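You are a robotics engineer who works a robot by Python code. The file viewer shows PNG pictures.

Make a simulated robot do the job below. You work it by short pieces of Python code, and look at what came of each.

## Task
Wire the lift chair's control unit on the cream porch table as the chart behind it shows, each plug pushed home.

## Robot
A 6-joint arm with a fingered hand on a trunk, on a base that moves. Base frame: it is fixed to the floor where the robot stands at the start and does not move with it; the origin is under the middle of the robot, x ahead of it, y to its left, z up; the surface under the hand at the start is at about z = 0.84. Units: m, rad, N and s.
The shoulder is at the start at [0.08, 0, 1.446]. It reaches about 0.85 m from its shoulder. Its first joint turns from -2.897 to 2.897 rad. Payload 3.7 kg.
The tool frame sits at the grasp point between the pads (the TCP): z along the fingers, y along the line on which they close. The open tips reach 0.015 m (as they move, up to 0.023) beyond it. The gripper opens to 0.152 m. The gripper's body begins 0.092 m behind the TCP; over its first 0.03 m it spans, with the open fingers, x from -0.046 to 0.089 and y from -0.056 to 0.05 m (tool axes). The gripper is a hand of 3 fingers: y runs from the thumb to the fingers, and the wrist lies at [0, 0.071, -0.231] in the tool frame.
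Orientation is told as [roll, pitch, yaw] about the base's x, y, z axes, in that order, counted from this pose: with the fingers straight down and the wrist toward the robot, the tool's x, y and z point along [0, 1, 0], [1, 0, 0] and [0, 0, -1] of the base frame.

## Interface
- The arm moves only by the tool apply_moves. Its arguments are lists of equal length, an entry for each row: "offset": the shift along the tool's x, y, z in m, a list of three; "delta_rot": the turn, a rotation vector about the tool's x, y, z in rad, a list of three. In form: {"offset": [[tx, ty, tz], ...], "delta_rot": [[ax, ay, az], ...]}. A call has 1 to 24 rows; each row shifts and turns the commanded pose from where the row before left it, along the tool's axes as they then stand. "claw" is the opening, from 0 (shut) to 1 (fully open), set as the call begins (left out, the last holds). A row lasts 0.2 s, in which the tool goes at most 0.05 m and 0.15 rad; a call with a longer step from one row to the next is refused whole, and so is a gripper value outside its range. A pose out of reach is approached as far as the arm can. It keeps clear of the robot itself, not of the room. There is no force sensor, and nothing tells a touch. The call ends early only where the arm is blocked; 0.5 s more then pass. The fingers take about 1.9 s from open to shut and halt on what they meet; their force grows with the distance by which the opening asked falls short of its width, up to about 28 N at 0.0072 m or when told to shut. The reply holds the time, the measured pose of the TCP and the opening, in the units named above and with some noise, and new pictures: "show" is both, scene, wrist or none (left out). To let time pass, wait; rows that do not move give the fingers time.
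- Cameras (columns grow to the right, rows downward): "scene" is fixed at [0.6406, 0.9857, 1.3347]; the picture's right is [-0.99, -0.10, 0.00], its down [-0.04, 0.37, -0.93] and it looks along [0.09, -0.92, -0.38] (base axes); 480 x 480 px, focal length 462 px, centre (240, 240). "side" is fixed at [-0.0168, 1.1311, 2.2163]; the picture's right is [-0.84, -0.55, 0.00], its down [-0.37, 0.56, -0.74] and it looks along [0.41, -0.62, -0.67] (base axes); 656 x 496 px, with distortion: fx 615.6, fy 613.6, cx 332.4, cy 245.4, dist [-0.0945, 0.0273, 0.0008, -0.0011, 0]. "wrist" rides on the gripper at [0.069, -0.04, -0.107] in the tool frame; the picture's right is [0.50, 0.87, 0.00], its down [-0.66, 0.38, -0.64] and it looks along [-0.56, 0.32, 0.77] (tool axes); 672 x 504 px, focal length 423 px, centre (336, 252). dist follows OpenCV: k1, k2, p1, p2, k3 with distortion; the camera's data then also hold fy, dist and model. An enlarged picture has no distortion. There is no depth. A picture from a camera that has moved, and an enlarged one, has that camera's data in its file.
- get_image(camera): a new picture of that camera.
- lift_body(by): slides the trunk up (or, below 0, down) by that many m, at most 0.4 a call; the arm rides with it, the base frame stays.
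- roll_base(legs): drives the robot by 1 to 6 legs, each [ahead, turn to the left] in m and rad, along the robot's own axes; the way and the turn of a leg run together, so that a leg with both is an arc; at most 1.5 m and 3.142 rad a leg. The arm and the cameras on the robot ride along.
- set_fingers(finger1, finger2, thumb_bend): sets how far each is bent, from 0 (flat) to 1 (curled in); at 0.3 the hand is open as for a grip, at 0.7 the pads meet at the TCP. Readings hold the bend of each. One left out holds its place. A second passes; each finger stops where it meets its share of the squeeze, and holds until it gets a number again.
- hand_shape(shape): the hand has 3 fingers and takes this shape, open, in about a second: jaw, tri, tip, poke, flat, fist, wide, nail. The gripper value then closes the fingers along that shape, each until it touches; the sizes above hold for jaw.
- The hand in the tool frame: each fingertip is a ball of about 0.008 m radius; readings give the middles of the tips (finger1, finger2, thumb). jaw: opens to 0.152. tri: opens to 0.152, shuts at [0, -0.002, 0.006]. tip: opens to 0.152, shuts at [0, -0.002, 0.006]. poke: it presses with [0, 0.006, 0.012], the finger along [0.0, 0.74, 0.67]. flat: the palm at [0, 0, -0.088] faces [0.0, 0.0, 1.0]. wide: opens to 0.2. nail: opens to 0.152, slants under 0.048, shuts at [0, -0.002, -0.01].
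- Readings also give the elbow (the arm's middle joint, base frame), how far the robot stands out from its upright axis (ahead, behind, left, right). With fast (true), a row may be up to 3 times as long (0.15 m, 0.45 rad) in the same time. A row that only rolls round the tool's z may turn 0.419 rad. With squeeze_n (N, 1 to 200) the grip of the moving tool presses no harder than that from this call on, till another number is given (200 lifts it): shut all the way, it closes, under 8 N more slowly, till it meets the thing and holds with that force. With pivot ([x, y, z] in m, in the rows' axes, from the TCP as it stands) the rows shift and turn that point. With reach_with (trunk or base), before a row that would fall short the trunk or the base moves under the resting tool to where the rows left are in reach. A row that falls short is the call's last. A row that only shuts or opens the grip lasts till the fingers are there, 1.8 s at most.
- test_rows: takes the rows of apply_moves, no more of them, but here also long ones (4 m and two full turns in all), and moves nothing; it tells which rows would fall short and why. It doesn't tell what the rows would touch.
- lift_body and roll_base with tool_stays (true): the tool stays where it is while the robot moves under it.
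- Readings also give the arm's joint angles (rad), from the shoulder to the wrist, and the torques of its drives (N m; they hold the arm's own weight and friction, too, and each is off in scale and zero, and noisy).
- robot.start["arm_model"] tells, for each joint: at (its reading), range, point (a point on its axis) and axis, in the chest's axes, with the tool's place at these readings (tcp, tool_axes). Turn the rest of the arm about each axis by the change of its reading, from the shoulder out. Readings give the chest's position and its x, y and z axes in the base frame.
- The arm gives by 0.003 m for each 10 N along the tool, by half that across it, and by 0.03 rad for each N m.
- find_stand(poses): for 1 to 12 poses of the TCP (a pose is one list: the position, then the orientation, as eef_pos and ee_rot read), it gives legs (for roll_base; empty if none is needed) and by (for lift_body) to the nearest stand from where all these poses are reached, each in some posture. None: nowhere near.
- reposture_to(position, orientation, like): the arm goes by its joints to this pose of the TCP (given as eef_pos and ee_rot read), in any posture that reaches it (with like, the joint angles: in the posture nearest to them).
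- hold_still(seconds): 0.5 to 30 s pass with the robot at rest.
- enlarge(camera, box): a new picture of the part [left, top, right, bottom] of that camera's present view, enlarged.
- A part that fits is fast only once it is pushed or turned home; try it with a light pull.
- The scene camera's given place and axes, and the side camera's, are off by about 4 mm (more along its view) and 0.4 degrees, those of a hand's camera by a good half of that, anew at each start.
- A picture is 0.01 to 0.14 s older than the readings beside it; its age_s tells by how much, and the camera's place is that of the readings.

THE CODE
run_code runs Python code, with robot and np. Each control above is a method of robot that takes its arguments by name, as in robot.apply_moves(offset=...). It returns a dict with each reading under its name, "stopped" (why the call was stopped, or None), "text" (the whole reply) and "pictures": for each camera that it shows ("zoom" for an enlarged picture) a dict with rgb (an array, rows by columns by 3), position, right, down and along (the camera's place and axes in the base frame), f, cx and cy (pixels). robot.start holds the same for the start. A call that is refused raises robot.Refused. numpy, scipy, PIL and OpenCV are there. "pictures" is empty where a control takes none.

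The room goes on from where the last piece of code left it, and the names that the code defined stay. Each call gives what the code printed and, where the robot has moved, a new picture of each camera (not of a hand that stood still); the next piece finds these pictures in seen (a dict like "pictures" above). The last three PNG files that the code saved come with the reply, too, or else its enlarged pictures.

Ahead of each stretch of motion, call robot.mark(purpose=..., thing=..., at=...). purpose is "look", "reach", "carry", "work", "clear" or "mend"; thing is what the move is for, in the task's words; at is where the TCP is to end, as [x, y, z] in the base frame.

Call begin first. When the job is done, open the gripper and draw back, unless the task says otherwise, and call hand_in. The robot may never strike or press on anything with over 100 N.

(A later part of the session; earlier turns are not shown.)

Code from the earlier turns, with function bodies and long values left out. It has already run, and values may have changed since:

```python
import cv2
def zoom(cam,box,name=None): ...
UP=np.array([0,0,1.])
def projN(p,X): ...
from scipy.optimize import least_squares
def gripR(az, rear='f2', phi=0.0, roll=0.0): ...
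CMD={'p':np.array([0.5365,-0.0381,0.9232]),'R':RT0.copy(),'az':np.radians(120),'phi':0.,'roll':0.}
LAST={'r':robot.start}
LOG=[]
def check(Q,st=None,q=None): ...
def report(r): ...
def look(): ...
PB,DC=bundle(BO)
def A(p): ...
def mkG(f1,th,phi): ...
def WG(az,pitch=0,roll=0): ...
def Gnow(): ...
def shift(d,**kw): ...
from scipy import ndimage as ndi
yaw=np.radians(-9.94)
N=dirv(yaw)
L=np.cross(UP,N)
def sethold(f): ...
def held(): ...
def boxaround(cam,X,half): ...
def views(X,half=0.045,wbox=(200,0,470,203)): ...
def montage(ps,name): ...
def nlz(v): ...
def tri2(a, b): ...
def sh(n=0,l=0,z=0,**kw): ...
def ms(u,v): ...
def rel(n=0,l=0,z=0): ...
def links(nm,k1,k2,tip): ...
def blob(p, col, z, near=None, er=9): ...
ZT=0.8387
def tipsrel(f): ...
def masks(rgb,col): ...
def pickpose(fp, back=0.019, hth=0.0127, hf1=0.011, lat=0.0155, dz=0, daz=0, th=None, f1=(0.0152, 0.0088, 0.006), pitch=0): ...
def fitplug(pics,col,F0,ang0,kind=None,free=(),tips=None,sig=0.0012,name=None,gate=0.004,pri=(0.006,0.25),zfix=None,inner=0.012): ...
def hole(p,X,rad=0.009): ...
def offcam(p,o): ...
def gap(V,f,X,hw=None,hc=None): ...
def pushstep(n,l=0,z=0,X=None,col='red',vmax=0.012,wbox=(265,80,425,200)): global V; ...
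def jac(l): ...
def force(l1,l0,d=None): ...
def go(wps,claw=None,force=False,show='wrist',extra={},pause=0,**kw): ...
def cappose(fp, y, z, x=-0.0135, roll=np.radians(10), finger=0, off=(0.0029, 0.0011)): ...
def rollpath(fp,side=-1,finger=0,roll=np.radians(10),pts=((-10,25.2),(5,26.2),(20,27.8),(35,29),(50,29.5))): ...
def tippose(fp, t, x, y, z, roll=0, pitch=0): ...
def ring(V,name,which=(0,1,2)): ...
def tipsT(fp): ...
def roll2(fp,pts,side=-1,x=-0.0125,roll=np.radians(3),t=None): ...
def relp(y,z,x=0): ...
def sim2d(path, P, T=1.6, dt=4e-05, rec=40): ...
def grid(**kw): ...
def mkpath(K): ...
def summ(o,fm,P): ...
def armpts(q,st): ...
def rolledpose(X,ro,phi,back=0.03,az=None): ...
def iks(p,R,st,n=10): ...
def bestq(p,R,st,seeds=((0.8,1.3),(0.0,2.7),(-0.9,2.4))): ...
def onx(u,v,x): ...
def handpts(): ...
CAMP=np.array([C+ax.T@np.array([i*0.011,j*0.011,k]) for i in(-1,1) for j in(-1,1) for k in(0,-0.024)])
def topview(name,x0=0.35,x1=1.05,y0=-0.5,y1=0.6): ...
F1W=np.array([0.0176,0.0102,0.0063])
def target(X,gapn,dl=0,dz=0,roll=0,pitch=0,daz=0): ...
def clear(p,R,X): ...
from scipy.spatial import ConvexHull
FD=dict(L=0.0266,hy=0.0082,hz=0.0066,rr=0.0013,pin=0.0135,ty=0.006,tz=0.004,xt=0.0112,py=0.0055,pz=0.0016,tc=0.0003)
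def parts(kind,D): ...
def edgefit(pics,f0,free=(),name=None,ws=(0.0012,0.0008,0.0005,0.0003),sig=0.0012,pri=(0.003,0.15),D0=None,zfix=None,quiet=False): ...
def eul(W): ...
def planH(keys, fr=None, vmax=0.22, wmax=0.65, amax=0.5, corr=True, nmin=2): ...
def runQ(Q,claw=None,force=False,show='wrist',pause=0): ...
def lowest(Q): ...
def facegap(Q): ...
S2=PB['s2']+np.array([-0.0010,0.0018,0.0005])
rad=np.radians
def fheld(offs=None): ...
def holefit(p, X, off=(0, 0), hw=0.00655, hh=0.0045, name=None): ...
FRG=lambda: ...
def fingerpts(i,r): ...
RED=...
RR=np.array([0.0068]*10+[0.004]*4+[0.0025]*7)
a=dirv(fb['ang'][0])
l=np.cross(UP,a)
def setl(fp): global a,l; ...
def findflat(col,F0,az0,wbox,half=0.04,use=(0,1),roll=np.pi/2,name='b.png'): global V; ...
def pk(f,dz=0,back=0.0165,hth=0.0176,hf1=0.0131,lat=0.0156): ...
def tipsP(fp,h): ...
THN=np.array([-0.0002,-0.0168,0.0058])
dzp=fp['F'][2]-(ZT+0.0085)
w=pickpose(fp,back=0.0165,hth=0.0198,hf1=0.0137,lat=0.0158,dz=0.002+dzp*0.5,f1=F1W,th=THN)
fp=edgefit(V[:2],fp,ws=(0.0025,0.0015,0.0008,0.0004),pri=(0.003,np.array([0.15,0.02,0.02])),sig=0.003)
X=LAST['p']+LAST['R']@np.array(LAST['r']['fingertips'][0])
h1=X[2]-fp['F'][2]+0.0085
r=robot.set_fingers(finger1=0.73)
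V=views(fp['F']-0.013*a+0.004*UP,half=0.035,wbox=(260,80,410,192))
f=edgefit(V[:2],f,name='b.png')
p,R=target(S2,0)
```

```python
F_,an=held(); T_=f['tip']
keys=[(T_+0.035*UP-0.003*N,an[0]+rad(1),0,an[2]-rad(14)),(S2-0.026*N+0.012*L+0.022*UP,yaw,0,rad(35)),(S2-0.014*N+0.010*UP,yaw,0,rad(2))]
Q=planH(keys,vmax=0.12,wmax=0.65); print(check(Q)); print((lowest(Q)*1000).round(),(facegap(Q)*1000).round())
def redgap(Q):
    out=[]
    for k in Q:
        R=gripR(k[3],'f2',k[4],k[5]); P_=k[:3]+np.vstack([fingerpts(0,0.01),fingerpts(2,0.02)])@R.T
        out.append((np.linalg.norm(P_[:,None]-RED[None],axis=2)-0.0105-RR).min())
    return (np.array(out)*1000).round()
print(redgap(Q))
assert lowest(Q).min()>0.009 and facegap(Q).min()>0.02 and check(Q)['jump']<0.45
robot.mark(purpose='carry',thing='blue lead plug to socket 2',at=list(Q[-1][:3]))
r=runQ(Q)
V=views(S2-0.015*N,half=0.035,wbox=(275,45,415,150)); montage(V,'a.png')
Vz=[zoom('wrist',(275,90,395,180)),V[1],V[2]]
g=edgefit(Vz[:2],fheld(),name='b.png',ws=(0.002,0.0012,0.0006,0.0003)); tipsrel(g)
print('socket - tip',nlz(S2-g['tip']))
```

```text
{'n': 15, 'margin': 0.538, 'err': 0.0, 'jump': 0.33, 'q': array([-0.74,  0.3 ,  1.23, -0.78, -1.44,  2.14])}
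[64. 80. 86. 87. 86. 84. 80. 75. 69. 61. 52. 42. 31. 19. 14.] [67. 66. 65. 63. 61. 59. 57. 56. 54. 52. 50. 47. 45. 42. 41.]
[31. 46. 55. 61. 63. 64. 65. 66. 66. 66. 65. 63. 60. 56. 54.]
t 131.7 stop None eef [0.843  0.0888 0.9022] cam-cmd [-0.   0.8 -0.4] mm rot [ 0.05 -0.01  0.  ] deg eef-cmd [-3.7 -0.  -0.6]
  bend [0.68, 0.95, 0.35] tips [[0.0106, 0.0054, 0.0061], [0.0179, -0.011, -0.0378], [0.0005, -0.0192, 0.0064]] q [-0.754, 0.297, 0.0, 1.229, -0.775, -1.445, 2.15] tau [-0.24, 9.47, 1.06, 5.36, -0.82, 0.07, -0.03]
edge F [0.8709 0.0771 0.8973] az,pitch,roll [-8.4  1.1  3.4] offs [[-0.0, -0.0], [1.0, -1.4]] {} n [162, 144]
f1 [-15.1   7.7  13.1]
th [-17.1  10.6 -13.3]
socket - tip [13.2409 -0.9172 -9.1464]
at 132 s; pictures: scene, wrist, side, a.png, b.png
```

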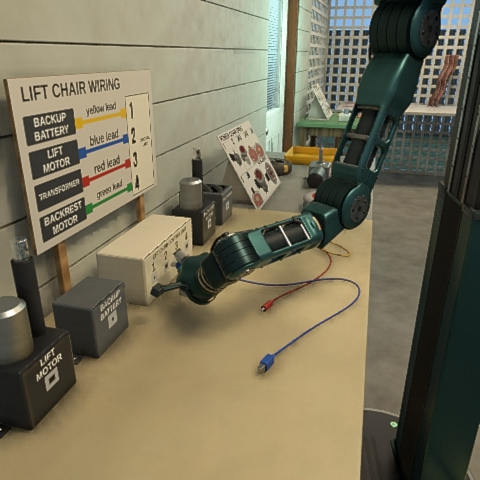

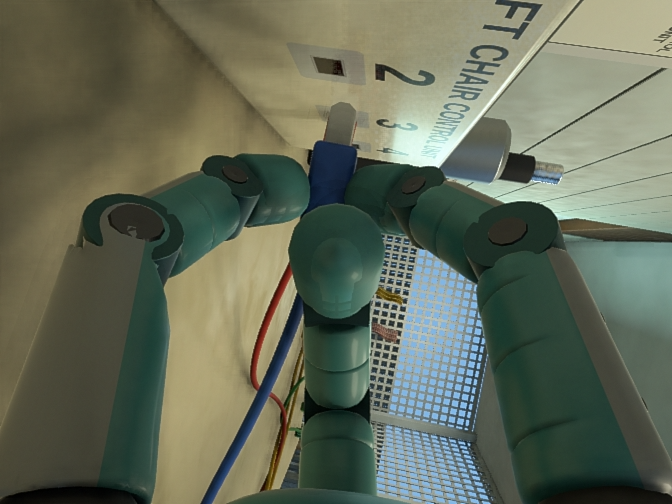

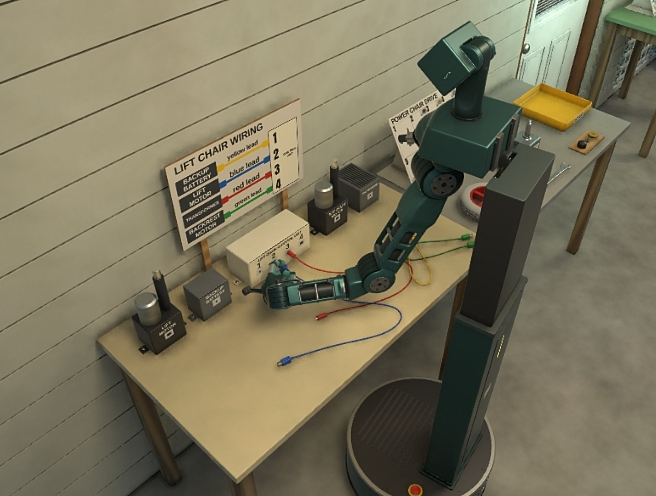

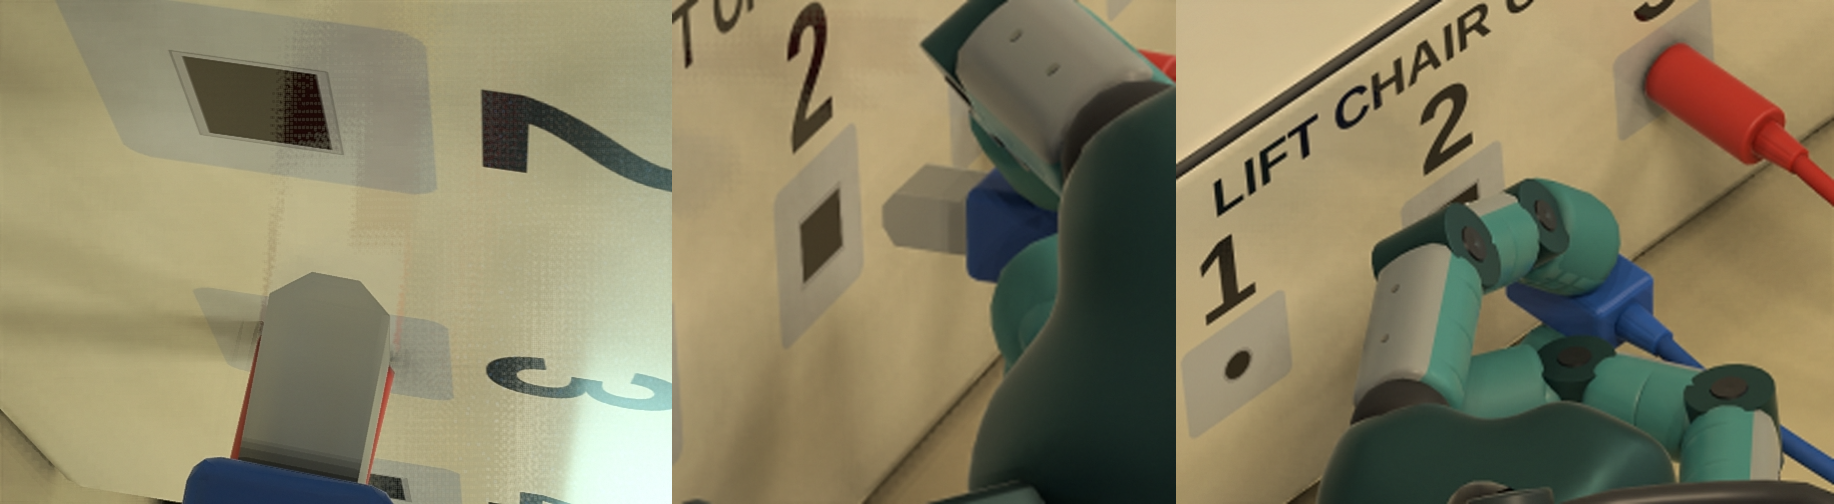

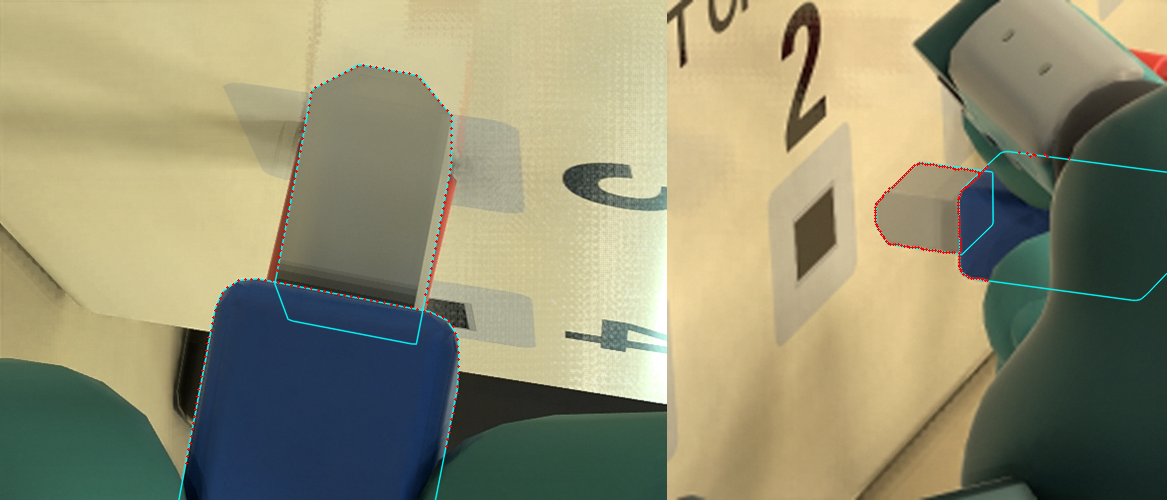

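```python
def holefit(pics,offs,X0,kind='flat',size=None,name=None,ws=(0.002,0.001,0.0005,0.0003),freesize=False,plug=None):
    PP=[A(p) for p in pics]; IM=[cv2.GaussianBlur(np.sqrt(p['rgb'].astype('f4')).mean(2),(0,0),1.0) for p in PP]
    size=np.array(size or ((0.00635,0.00435) if kind=='flat' else (0.0031,0.0031)))
    if kind=='flat':
        t=np.linspace(-0.85,0.85,14); o=np.ones(14); UVn=np.vstack([np.c_[t,o],np.c_[t,-o],np.c_[o,t],np.c_[-o,t]]); NN=np.vstack([np.c_[0*t,o],np.c_[0*t,-o],np.c_[o,0*t],np.c_[-o,0*t]])
    else:
        t=np.linspace(0,2*np.pi,48,endpoint=False); UVn=np.c_[np.cos(t),np.sin(t)]; NN=UVn
    B=np.array([L,UP]); x=np.r_[X0,size]; x0=x.copy()
    def uv(x,i,d=0):
        p=PP[i]; return np.stack(projN(p,x[:3]-offs[i][0]*p['right']-offs[i][1]*p['down']+(UVn*x[3:5]+d)@B),-1)
    for w in ws:
        S=[]
        for i,p in enumerate(PP):
            c=uv(x,i); tg=uv(x,i,NN[:,::-1]*[1e-4,-1e-4])-c; n_=tg[:,::-1]*[1,-1]; n_/=np.linalg.norm(n_,axis=1)[:,None]; n_*=np.sign(((uv(x,i,NN*1e-4)-c)*n_).sum(1))[:,None]
            sc=p['f']/((x[:3]-p['position'])@p['along']); ds=np.arange(-w*sc-1,w*sc+1,0.5); q=c[:,None]+ds[None,:,None]*n_[:,None]-0.5
            pr=ndi.map_coordinates(IM[i],[q[...,1],q[...,0]],order=1,mode='nearest'); g_=pr[:,2:]-pr[:,:-2]; j=g_.argmax(1); ok=(g_.max(1)>0.3)&(j>0)&(j<g_.shape[1]-1)
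            if plug is not None:
                for Pp in parts(plug['kind'],plug['D']):
                    H=ConvexHull(np.stack(projN(p,plug['F']-offs[i][0]*p['right']-offs[i][1]*p['down']+Pp@plug['W'].T),-1)); ok&=((c+ds[j+1][:,None]*n_)@H.equations[:,:2].T+H.equations[:,2]).max(1)>4
            S.append((c+ds[j+1][:,None]*n_,n_,ok,sc))
        def res(x):
            out=[(x[:3]-x0[:3])/0.003,(x[3:]-x0[3:])/(0.001 if freesize else 0.00003)]
            for i,(c,n_,ok,sc) in enumerate(S):
                e=((uv(x,i)-c)*n_).sum(1)[ok]/sc/(w/4); out.append(np.sign(e)*np.sqrt(np.log1p(e*e)))
            return np.concatenate(out)
        x=least_squares(res,x,x_scale=0.001).x
    if name:
        ims=[]
        for i,p in enumerate(PP):
            im=p['rgb'].copy()
            for u in uv(x,i): cv2.circle(im,(int(u[0]),int(u[1])),1,(0,255,255),-1)
            for u in S[i][0][S[i][2]]: im[int(u[1]),int(u[0])]=(255,0,0)
            ims.append(dict(rgb=im))
        montage(ims,name)
    print('hole',x[:3],'size',(x[3:]*2000).round(2),'n',[int(s[2].sum()) for s in S]); return x[:3]
Vh=[zoom('wrist',(275,35,395,125)),zoom('scene',boxaround('scene',S2-0.012*N,0.028))]
g=edgefit([Vz[0],Vh[1]],g,ws=(0.0005,0.0003),sig=0.003)
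Sx=holefit(Vh,g['offs'],S2,name='a.png',freesize=True,plug=g); print('hole - tip',nlz(Sx-g['tip']).round(2),'hole - S2',nlz(Sx-S2).round(2))
Sy=holefit(Vh[:1],g['offs'],Sx,plug=g); print('wrist only',nlz(Sy-g['tip']).round(2))
g3=edgefit([Vz[0],Vh[1],V[2]],g,ws=(0.0015,0.0008,0.0005,0.0003),sig=0.003,name='b.png')
u,v=projN(A(V[2]),Sx-g3['offs'][2][0]*V[2]['right']-g3['offs'][2][1]*V[2]['down']+np.array([[-0.00635*L+0.00435*UP,-0.00635*L-0.00435*UP]])[0]); print(u*504/502,v*504/502)
sethold(g)
for ro,pi_ in ((0,0),(2,-1.5),(3,-2)):
    p,R=target(Sx,0,roll=rad(ro),pitch=rad(pi_)); print(ro,pi_,clear(p,R,Sx))
```

```text
edge F [0.8709 0.0772 0.8973] az,pitch,roll [-8.5  1.1  3.5] offs [[-0.0, -0.0], [1.0, -1.4]] {} n [163, 147]
hole [0.8964 0.0696 0.8892] size [13.07  9.14] n [56, 56]
hole - tip [13.51 -3.37 -8.29] hole - S2 [ 0.26 -2.45  0.86]
hole [0.8952 0.0756 0.8903] size [12.68  8.77] n [56]
wrist only [11.23  2.29 -7.2 ]
edge F [0.8708 0.0774 0.8973] az,pitch,roll [-9.   1.   3.5] offs [[-0.0, -0.0], [1.0, -1.3], [0.8, -0.7]] {} n [162, 147, 86]
[302.4087 305.136 ] [182.3905 212.8191]
0 0 table 2.6 (pt [-0.01 -0.06 -0.04]) cam-face 21.6 hand-face 36.8
2 -1.5 table 6.0 (pt [-0.01 -0.06 -0.04]) cam-face 21.0 hand-face 37.7
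3 -2 table 7.5 (pt [-0.01 -0.06 -0.04]) cam-face 20.6 hand-face 37.9
at 132 s; pictures: a.png, b.png
```

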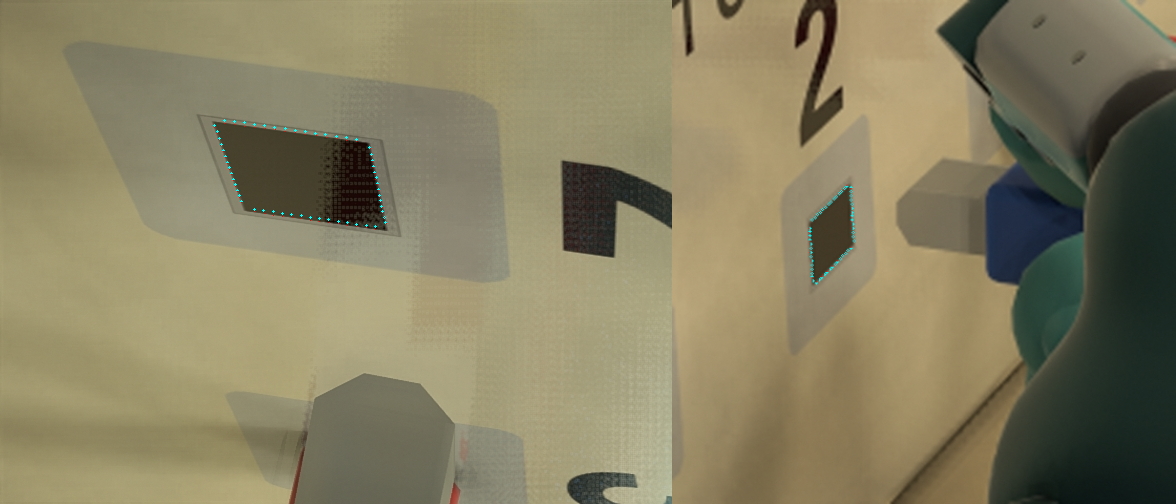

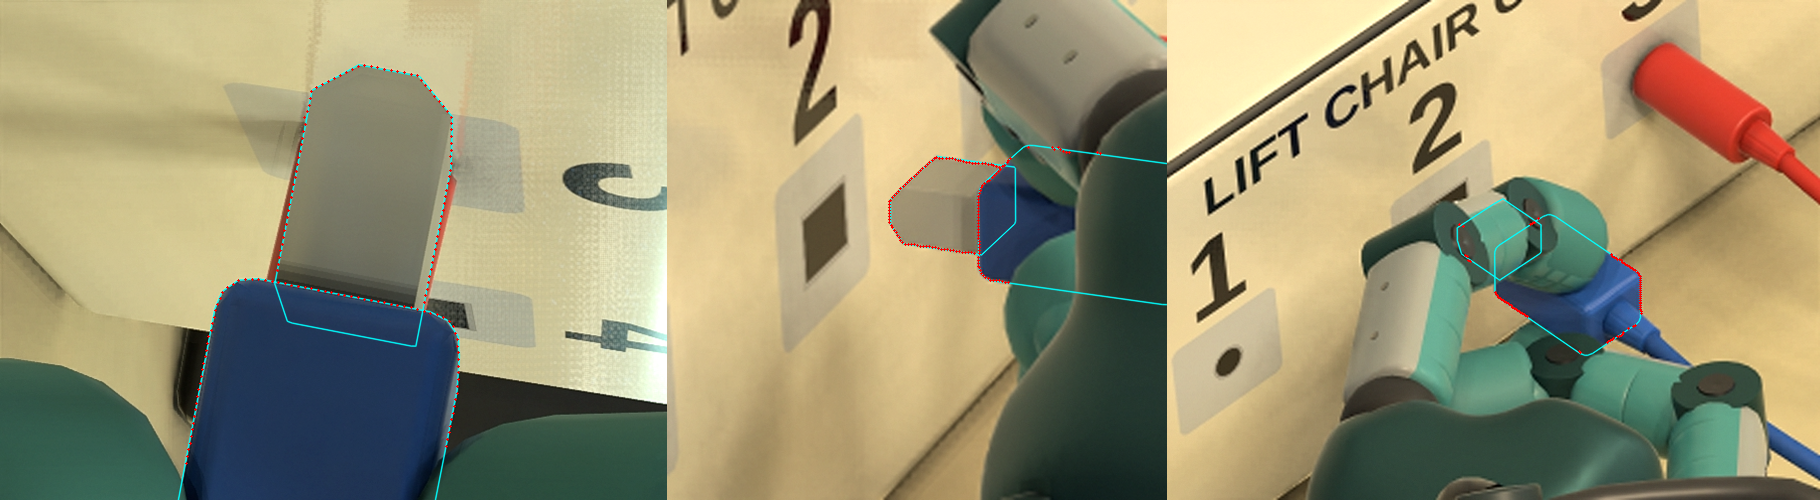

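```python
REF=LOG[-1]
Q=planH([(Sx-0.0022*N+0.0003*UP,yaw,rad(-1.5),rad(2))],vmax=0.035); print(check(Q),lowest(Q).min())
r=runQ(Q); force(LOG[-1],REF)
def meas(X,g,kind='flat',wb=(280,75,400,165),half=0.025,use=(0,1),nm='a.png'):
    global Vh
    Vh=[zoom('wrist',wb),zoom('scene',boxaround('scene',X-0.012*N,half)),zoom('side',boxaround('side',X-0.012*N,half))]; P_=[Vh[i] for i in use]
    g=edgefit(P_,fheld(g['offs'][:len(use)]),ws=(0.002,0.0012,0.0006,0.0003),sig=0.003,name='b.png')
    S_=holefit(P_,g['offs'],X,kind=kind,size=(0.00653,0.00457) if kind=='flat' else None,plug=g,name=nm); print('hole - tip',nlz(S_-g['tip']).round(2)); return g,S_
g,Sx2=meas(Sx,g); tipsrel(g)
```

```text
{'n': 3, 'margin': 0.567, 'err': 0.0, 'jump': 0.04, 'q': array([-0.71,  0.36,  1.12, -0.76, -1.43,  2.14])} 0.006730878917457939
t 132.6 stop None eef [0.8558 0.0849 0.8957] cam-cmd [-0.6  1.8 -0.8] mm rot [-0.06  0.14  0.03] deg eef-cmd [-2.1  0.3 -0.6]
  bend [0.68, 0.95, 0.35] tips [[0.0106, 0.0054, 0.0061], [0.0179, -0.011, -0.0378], [0.0005, -0.0192, 0.0064]] q [-0.721, 0.356, 0.0, 1.121, -0.757, -1.442, 2.143] tau [-0.4, 10.87, 1.1, 5.27, -0.88, -0.05, 0.0]
dtau [-0.16  1.4  -0.09 -0.06 -0.12  0.03] per N along n [ 0.16   0.299  0.106 -0.099  0.153 -0.074] F(n,l,z) [-1.1  0.6  1. ] n only -0.2
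edge F [0.881  0.0734 0.8895] az,pitch,roll [-9.4 -1.5  2.3] offs [[-0.0, -0.0], [0.8, -1.1]] {} n [149, 137]
hole [0.8962 0.0717 0.8897] size [13.04  9.19] n [43, 41]
hole - tip [2.29 0.74 0.57]
f1 [-15.    7.6  13.1]
th [-17.1  10.4 -13.3]
at 133 s; pictures: scene, wrist, side, b.png, a.png
```

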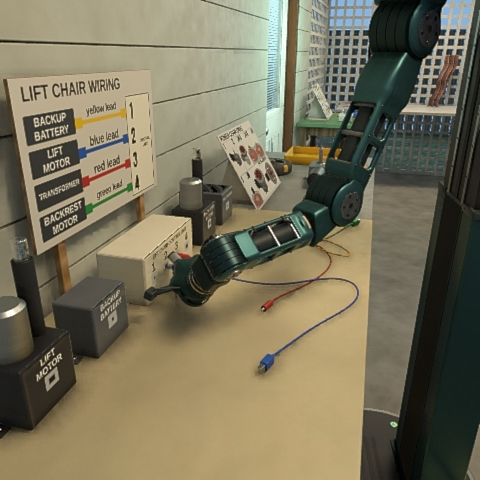

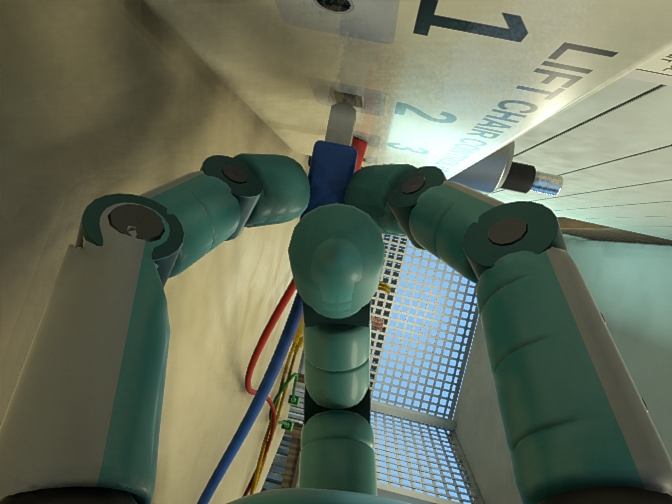

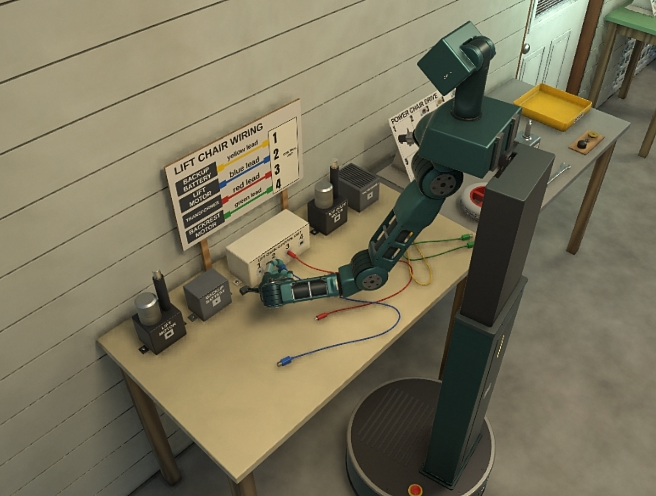

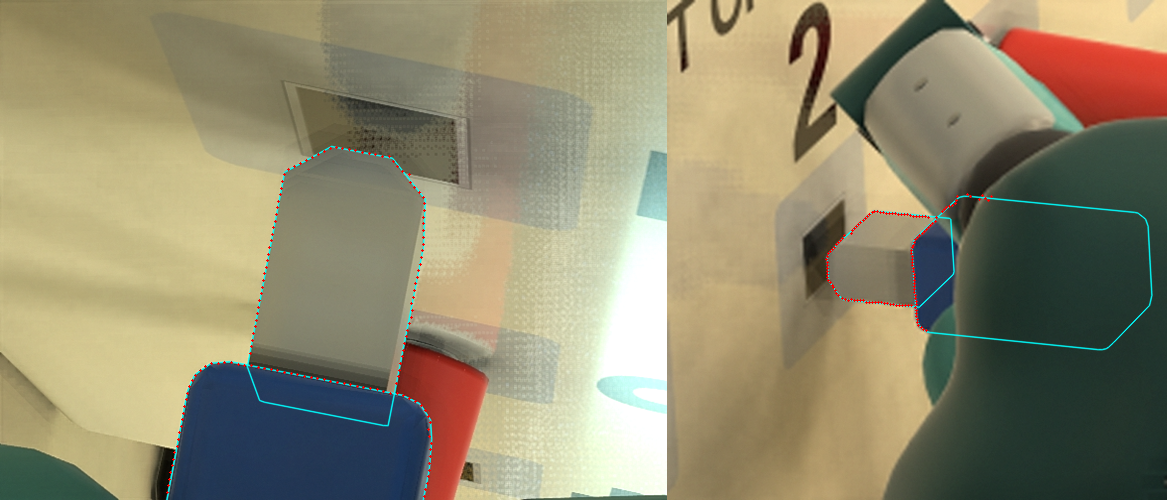

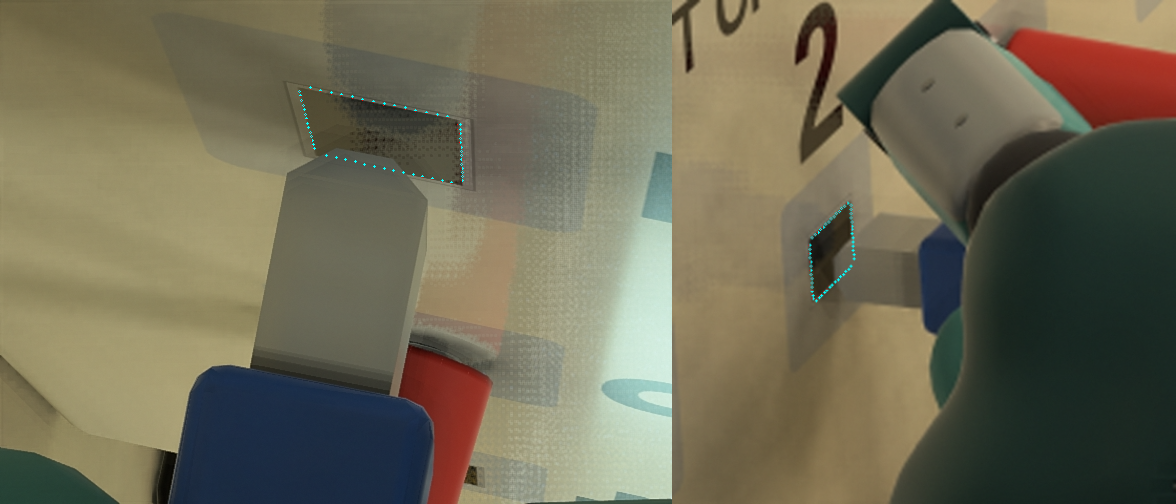

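```python
REF=LOG[-1]; p0=LAST['p'].copy()
robot.mark(purpose='work',thing='blue lead plug into socket 2',at=list(CMD['p']+0.015*N))
r=go([rel(1.5,0.7,0.5),rel(9.5,0.7,0.5)],vmax=0.014); force(LOG[-1],REF); print('moved',nlz(LAST['p']-p0).round(1))
def depth(X,g,wb=(280,75,400,165),half=0.025):
    global Vh
    Vh=[zoom('wrist',wb),zoom('scene',boxaround('scene',X-0.012*N,half)),zoom('side',boxaround('side',X-0.012*N,half))]; montage(Vh,'a.png')
depth(Sx2,g)
```

```text
t 133.8 stop None eef [0.8636 0.0848 0.8966] cam-cmd [-2.1  1.   0.1] mm rot [0.03 0.22 0.03] deg eef-cmd [-3.8  1.1 -0.2]
  bend [0.69, 0.95, 0.35] tips [[0.0089, 0.0049, 0.0061], [0.0179, -0.011, -0.0378], [0.0005, -0.0192, 0.0064]] q [-0.705, 0.382, 0.0, 1.084, -0.754, -1.424, 2.136] tau [1.35, 12.61, 1.22, 5.22, -1.44, 0.51, -0.28]
dtau [ 1.75  1.74 -0.05 -0.56  0.56 -0.28] per N along n [ 0.161  0.305  0.11  -0.101  0.153 -0.074] F(n,l,z) [ 5.5 -1.7 -0.4] n only 4.3
moved [ 8.2 -0.4  1.4]
at 134 s; pictures: scene, wrist, side, a.png
```

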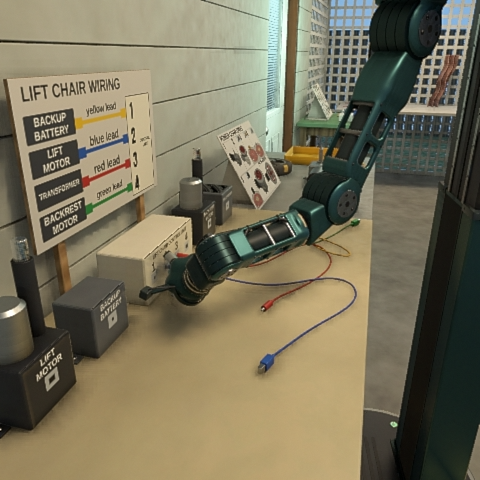

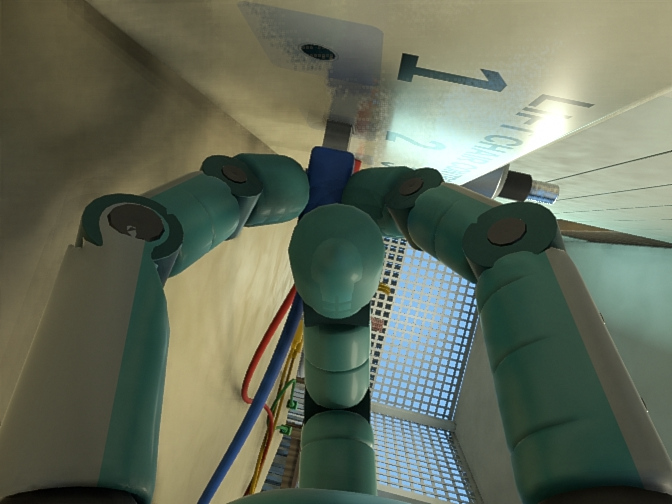

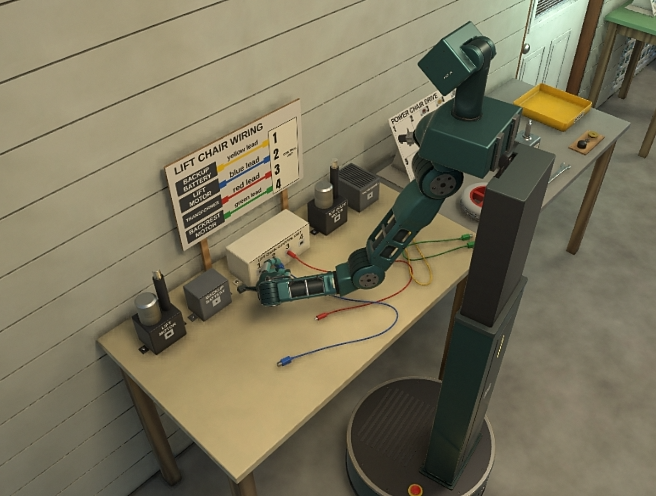

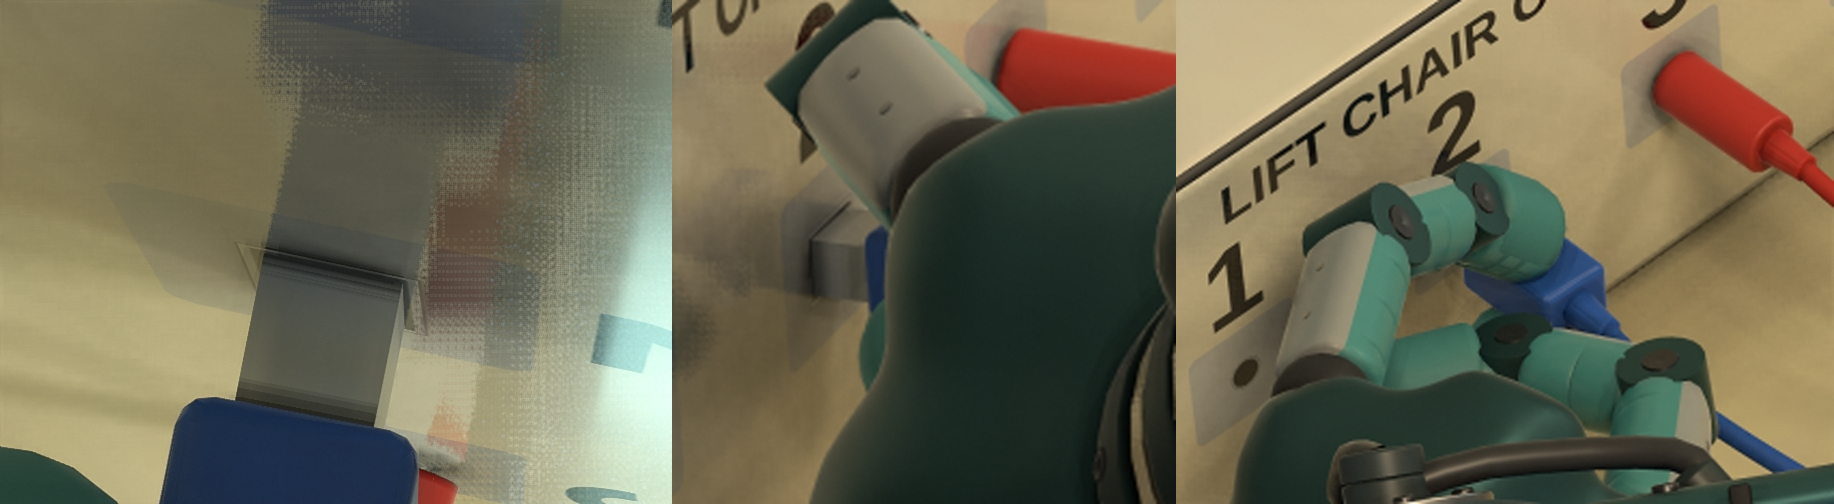

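```python
p0=LAST['p'].copy()
r=go([rel(7,0,0)],vmax=0.014); force(LOG[-1],REF); print('moved',nlz(LAST['p']-p0).round(1))
print('cam-face',((Sx2-(LAST['p']+CAMP@LAST['R'].T))@N).min(),'cam lateral',((LAST['p']+CAMP@LAST['R'].T-Sx2)@L).min())
depth(Sx2,g,wb=(270,100,410,205))
```

```text
t 134.7 stop None eef [0.8686 0.085  0.8974] cam-cmd [-2.4  1.2  0.5] mm rot [-0.01  0.31 -0.12] deg eef-cmd [-5.7  2.6  0.6]
  bend [0.7, 0.95, 0.35] tips [[0.0074, 0.0053, 0.005], [0.0179, -0.011, -0.0378], [-0.0001, -0.0201, 0.0074]] q [-0.695, 0.4, 0.0, 1.056, -0.756, -1.41, 2.136] tau [1.82, 13.71, 1.26, 5.8, -1.65, 0.84, -0.64]
dtau [ 2.22  2.84  0.53 -0.77  0.89 -0.64] per N along n [ 0.162  0.308  0.113 -0.101  0.153 -0.074] F(n,l,z) [ 8.2 -1.5 -0.3] n only 7.2
moved [6.6 0.1 0.3]
cam-face 0.008050454551603217 cam lateral 0.1391541988409599
at 135 s; pictures: scene, wrist, side, a.png
```

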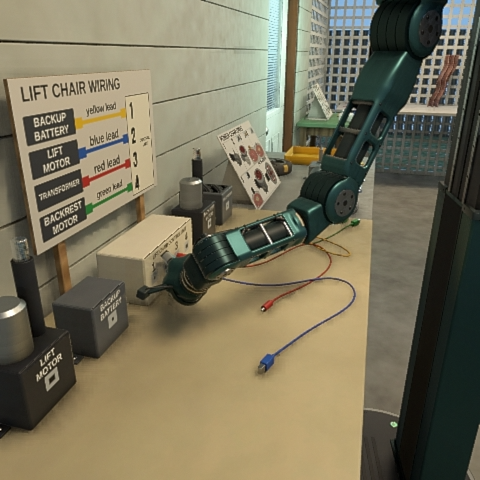

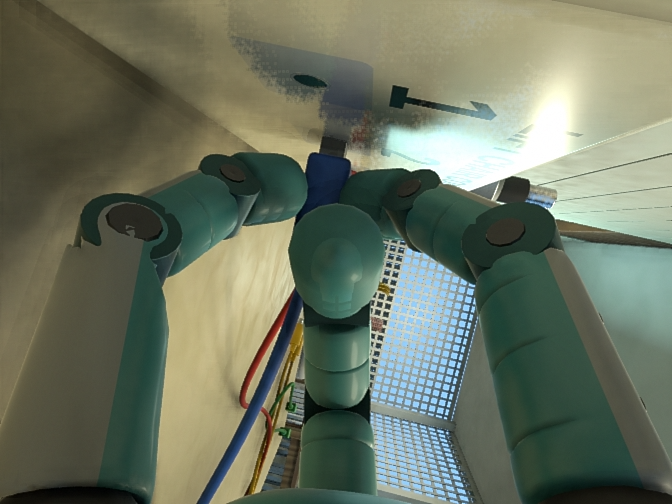

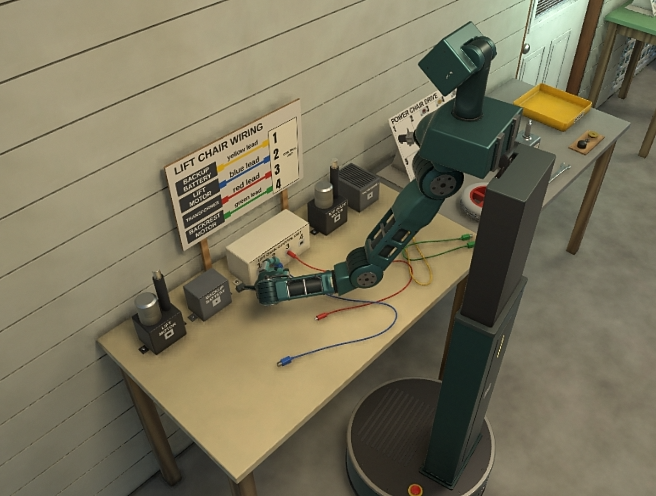

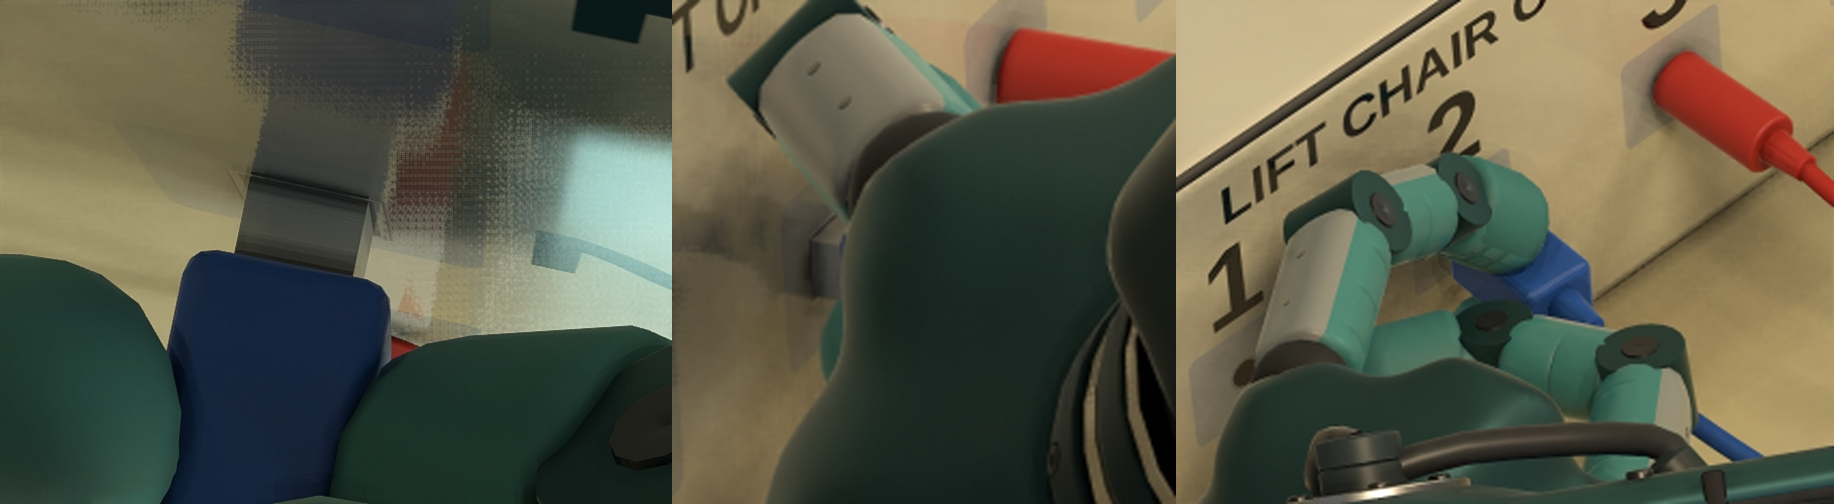

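```python
p0=LAST['p'].copy()
r=go([rel(8,0,0)],vmax=0.02); force(LOG[-1],REF); print('moved',nlz(LAST['p']-p0).round(1))
depth(Sx2,g,wb=(270,100,410,205))
```

```text
t 135.7 stop None eef [0.8767 0.0818 0.8963] cam-cmd [-3.4  1.9  0.6] mm rot [-0.11  0.41  0.02] deg eef-cmd [-5.5  0.7 -0.5]
  bend [0.7, 0.95, 0.35] tips [[0.0074, 0.0053, 0.005], [0.0179, -0.011, -0.0378], [-0.0001, -0.0201, 0.0074]] q [-0.681, 0.415, 0.0, 1.026, -0.757, -1.393, 2.135] tau [2.94, 13.67, 1.3, 5.92, -1.59, 1.0, -0.58]
dtau [ 3.34  2.8   0.65 -0.71  1.05 -0.58] per N along n [ 0.161  0.314  0.118 -0.102  0.153 -0.074] F(n,l,z) [10.  -2.8 -1.7] n only 7.5
moved [6.9 0.5 0.2]
at 136 s; pictures: scene, wrist, side, a.png
```

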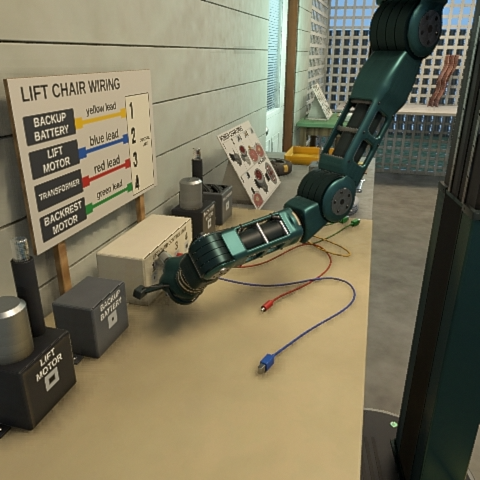

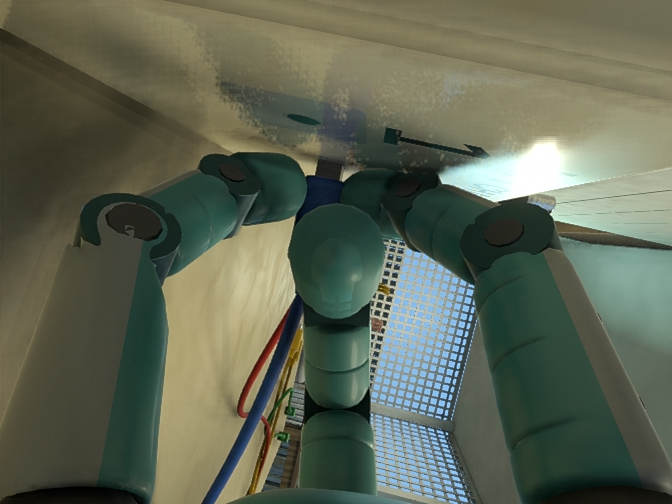

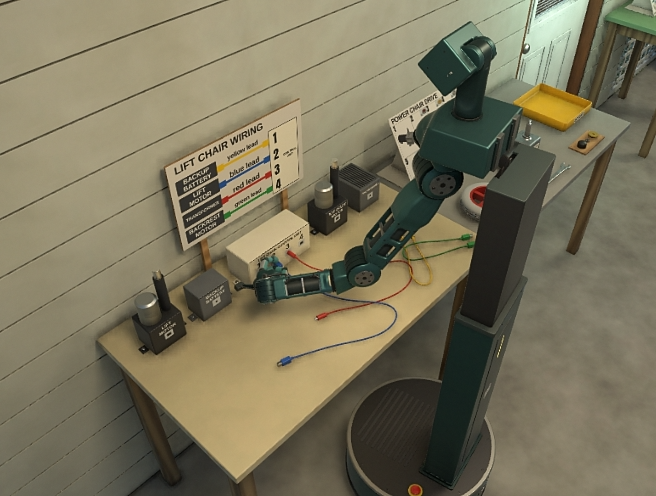

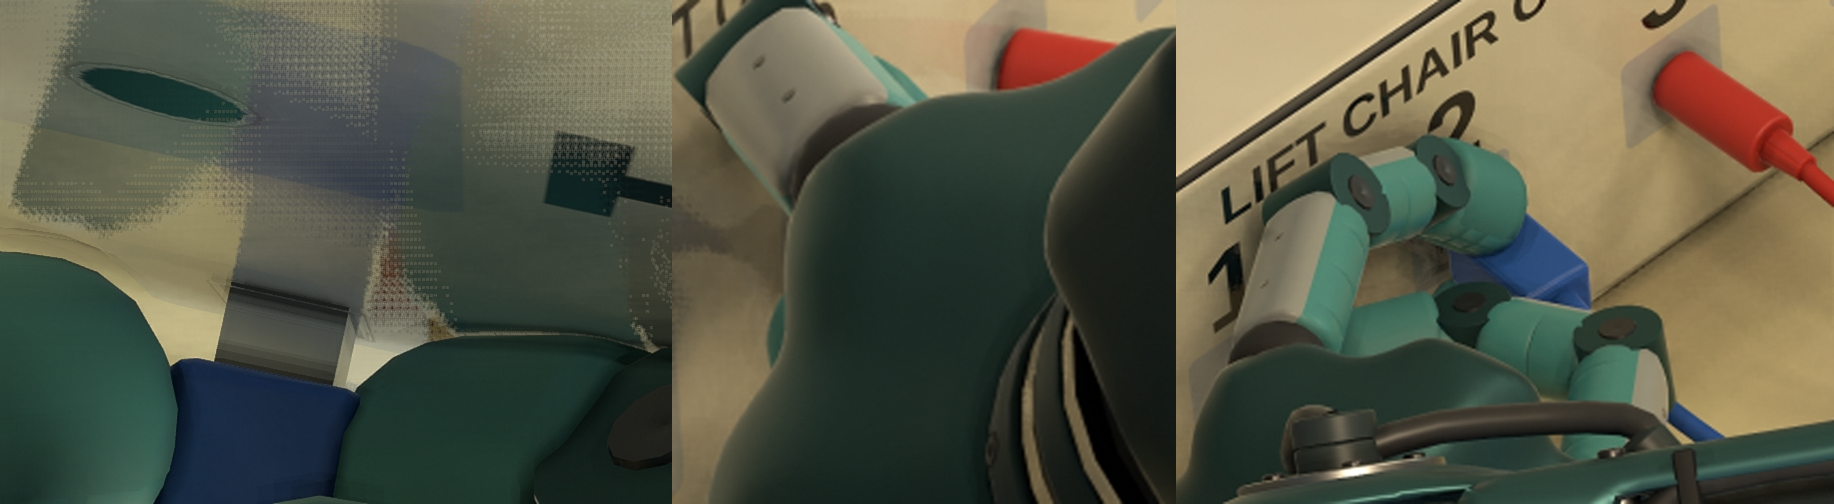

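```python
r=robot.set_fingers(finger1=0.63); report(r); look()
Sx=(Sx+Sx2)/2; print(nlz(Sx-PB['s2']))
fin=dict(F=Sx-0.0051*N,ang=np.array([yaw,0,0.]),kind='flat',offs=g['offs'],D=FD); fin['W']=WG(*fin['ang']); tipsrel(fin)
F1R=np.array([0.0052,0.0031,0.0050]); THR=np.array([-0.0002,-0.0172,0.0058])
GT,TG=mkG(F1R,THR,rad(40)); G0,W0=Gnow(); print(nlz(G0-fin['F']),np.degrees(eul(W0)))
Gt=fin['F']-0.0375*N+0.0015*L-0.0008*UP
e0=eul(W0); e1=np.array([yaw,rad(0),rad(-80)])
keys=[(G0-0.005*N-0.0025*UP,*e0),(G0-0.028*N-0.0022*UP-0.002*L,*(e0+e1)/2),(Gt,*e1)]
Q=planH(keys,fr=FRG(),vmax=0.05,wmax=0.4); print(check(Q),(lowest(Q)*1000).round(1),redgap(Q))
for k in Q:
    R=gripR(k[3],'f2',k[4],k[5]); print([nlz(k[:3]+LAST['p']-CMD['p']+R@np.array(t)-fin['F']).round(1).tolist() for t in (LAST['r']['fingertips'][0],THR)])
```

```text
t 137.0 stop None eef [0.8747 0.0809 0.8944] eef-cmd [-7.5 -0.2 -2.4]
  bend [0.67, 0.95, 0.35] tips [[0.0143, 0.0082, 0.0021], [0.0179, -0.011, -0.0378], [-0.0001, -0.0201, 0.0074]] q [-0.682, 0.408, 0.0, 1.03, -0.761, -1.388, 2.142] tau [1.56, 17.41, 1.18, 8.05, -2.85, 1.49, -1.36]
cam-cmd [-6.   0.8 -2.7] rot [-0.12  0.07  0.06]
[-1.3479  0.138   1.5941]
f1 [-5.7  9.8 17.1]
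th [ -8.4   8.8 -15. ]
[-10.1106   6.9525  -1.8006] [-15.4346  -0.1329 -78.8214]
{'n': 5, 'margin': 0.585, 'err': 0.0, 'jump': 0.07, 'q': array([-0.72,  0.27,  1.25, -0.76, -1.41,  2.03])} [4.7 4.7 4.6 4.6 7.2] [48. 48. 47. 47. 45.]
[[-10.6, 9.7, 14.6], [-14.7, 9.0, -14.6]]
[[-18.6, 9.2, 14.6], [-22.8, 8.4, -14.6]]
[[-26.7, 8.6, 14.7], [-30.8, 7.7, -14.5]]
[[-33.9, 8.1, 14.9], [-38.0, 6.8, -14.2]]
[[-33.5, 5.1, 18.0], [-37.5, 3.4, -11.1]]
at 137 s; pictures: scene, wrist, side
```

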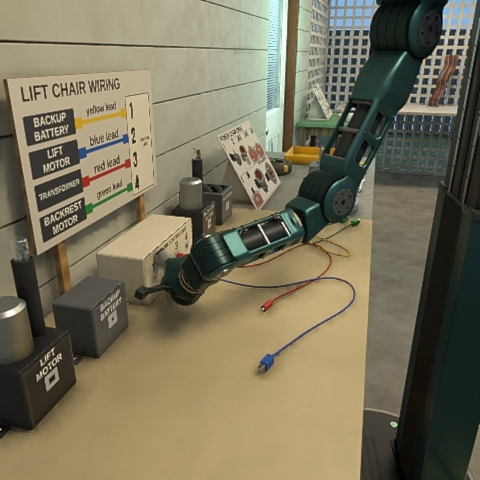

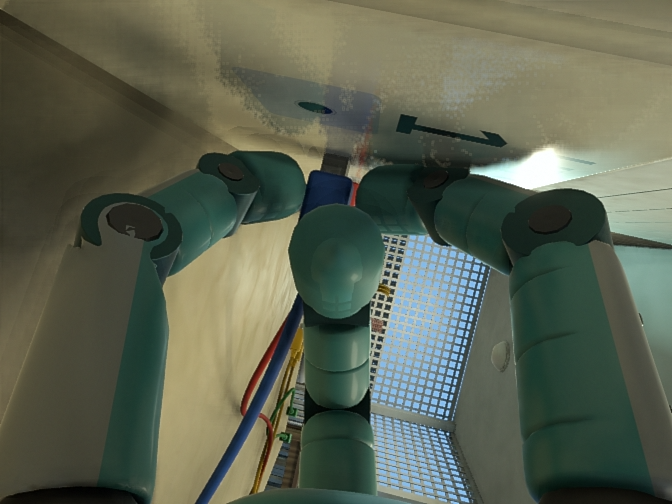

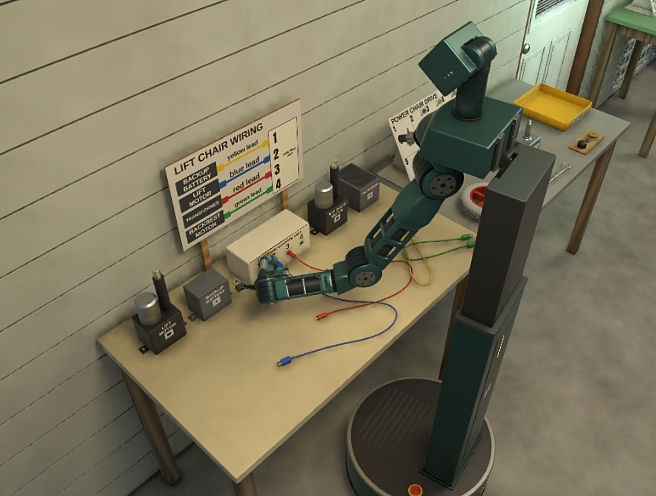

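```python
force(LOG[-1],REF)
off0=np.array([-0.0005,0.0013,-0.0004])
Gc=CMD['p']+CMD['R']@GT; e0=eul(CMD['R']@TG); print(nlz(Gc+off0-fin['F']))
Gt=fin['F']-0.0395*N+0.0005*L-0.0030*UP-off0
keys=[(Gc-0.012*N-0.0032*UP,*e0),(Gc-0.031*N-0.0036*UP-0.002*L,*(e0+e1)/2),(Gt,*e1)]
Q=planH(keys,fr=FRG(),vmax=0.05,wmax=0.4,corr=False); print(check(Q),(lowest(Q)*1000).round(1),redgap(Q))
for k in Q:
    R=gripR(k[3],'f2',k[4],k[5]); print([nlz(k[:3]+off0+R@np.array(t)-fin['F']).round(1).tolist() for t in (np.array([0.0185,0.0107,0.006]),THR)])
assert lowest(Q).min()>0.003
robot.mark(purpose='reach',thing='blue lead plug relief',at=list(Q[-1][:3]))
r=runQ(Q); force(LOG[-1],REF); tipsrel(fin)
depth(Sx,g,wb=(260,10,440,145),half=0.035)
```

```text
dtau [ 1.96  6.54  2.78 -1.97  1.54 -1.36] per N along n [ 0.158  0.318  0.121 -0.107  0.156 -0.073] F(n,l,z) [11.8  0.7  4.4] n only 14.5
[-4.7961  8.4432  0.4819]
{'n': 5, 'margin': 0.581, 'err': 0.0, 'jump': 0.07, 'q': array([-0.73,  0.25,  1.26, -0.77, -1.42,  2.05])} [5.1 3.9 3.5 3.  2.6] [49. 48. 48. 47. 43.]
[[-1.4, 9.4, 20.3], [-10.6, 10.7, -12.0]]
[[-10.1, 9.0, 19.1], [-19.3, 10.3, -13.1]]
[[-18.9, 8.4, 18.9], [-28.2, 9.4, -13.4]]
[[-27.6, 7.5, 18.8], [-36.9, 7.9, -13.4]]
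[[-30.2, 2.7, 18.9], [-39.5, 2.3, -13.4]]
Traceback (most recent call last):
  File "code141", line 9, in <module>
    assert lowest(Q).min()>0.003
           ^^^^^^^^^^^^^^^^^^^^^
AssertionError
at 137 s; pictures: none, as the robot has not moved
```

```python
Gt=Gt+0.0013*UP
keys=[(Gc-0.012*N-0.0030*UP,*e0),(Gc-0.031*N-0.0032*UP-0.002*L,*(e0+e1)/2),(Gt,*e1)]
Q=planH(keys,fr=FRG(),vmax=0.05,wmax=0.4,corr=False); print((lowest(Q)*1000).round(1))
robot.mark(purpose='reach',thing='blue lead plug relief',at=list(Q[-1][:3]))
r=runQ(Q); force(LOG[-1],REF); tipsrel(fin)
depth(Sx,g,wb=(260,10,440,145),half=0.035)
g=edgefit([Vh[0],Vh[2]],dict(fin,offs=g3['offs'][[0,2]]),name='b.png',ws=(0.002,0.0012,0.0006,0.0003)); tipsrel(g); print(nlz(g['F']-Sx))
```

```text
[5.1 4.2 3.8 3.4 3.9]
t 138.4 stop None eef [0.8454 0.0784 0.8946] cam-cmd [0.6 0.5 0.9] mm rot [0.04 0.03 0.14] deg eef-cmd [-1.1 -0.4 -0. ]
  bend [0.63, 0.95, 0.35] tips [[0.0196, 0.0107, 0.0067], [0.0179, -0.011, -0.0378], [-0.0001, -0.0201, 0.0074]] q [-0.737, 0.251, 0.0, 1.265, -0.764, -1.424, 2.047] tau [-1.07, 9.93, 1.14, 4.93, -0.94, 0.12, 0.03]
dtau [-0.67 -0.94 -0.34 -0.06  0.17  0.03] per N along n [ 0.152  0.297  0.099 -0.095  0.147 -0.068] F(n,l,z) [ 0.1  0.4 -0.1] n only 0.3
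f1 [-27.7   2.1  21.8]
th [-36.6   1.6 -13.7]
edge F [0.8918 0.0701 0.8899] az,pitch,roll [-7.6  1.3  2.1] offs [[-0.0, -0.0], [2.3, -3.3]] {} n [185, 102]
f1 [-27.8   5.4  21.8]
th [-37.6   4.  -13.4]
[-4.3373 -1.3308  0.4104]
at 138 s; pictures: scene, wrist, side, a.png, b.png
```

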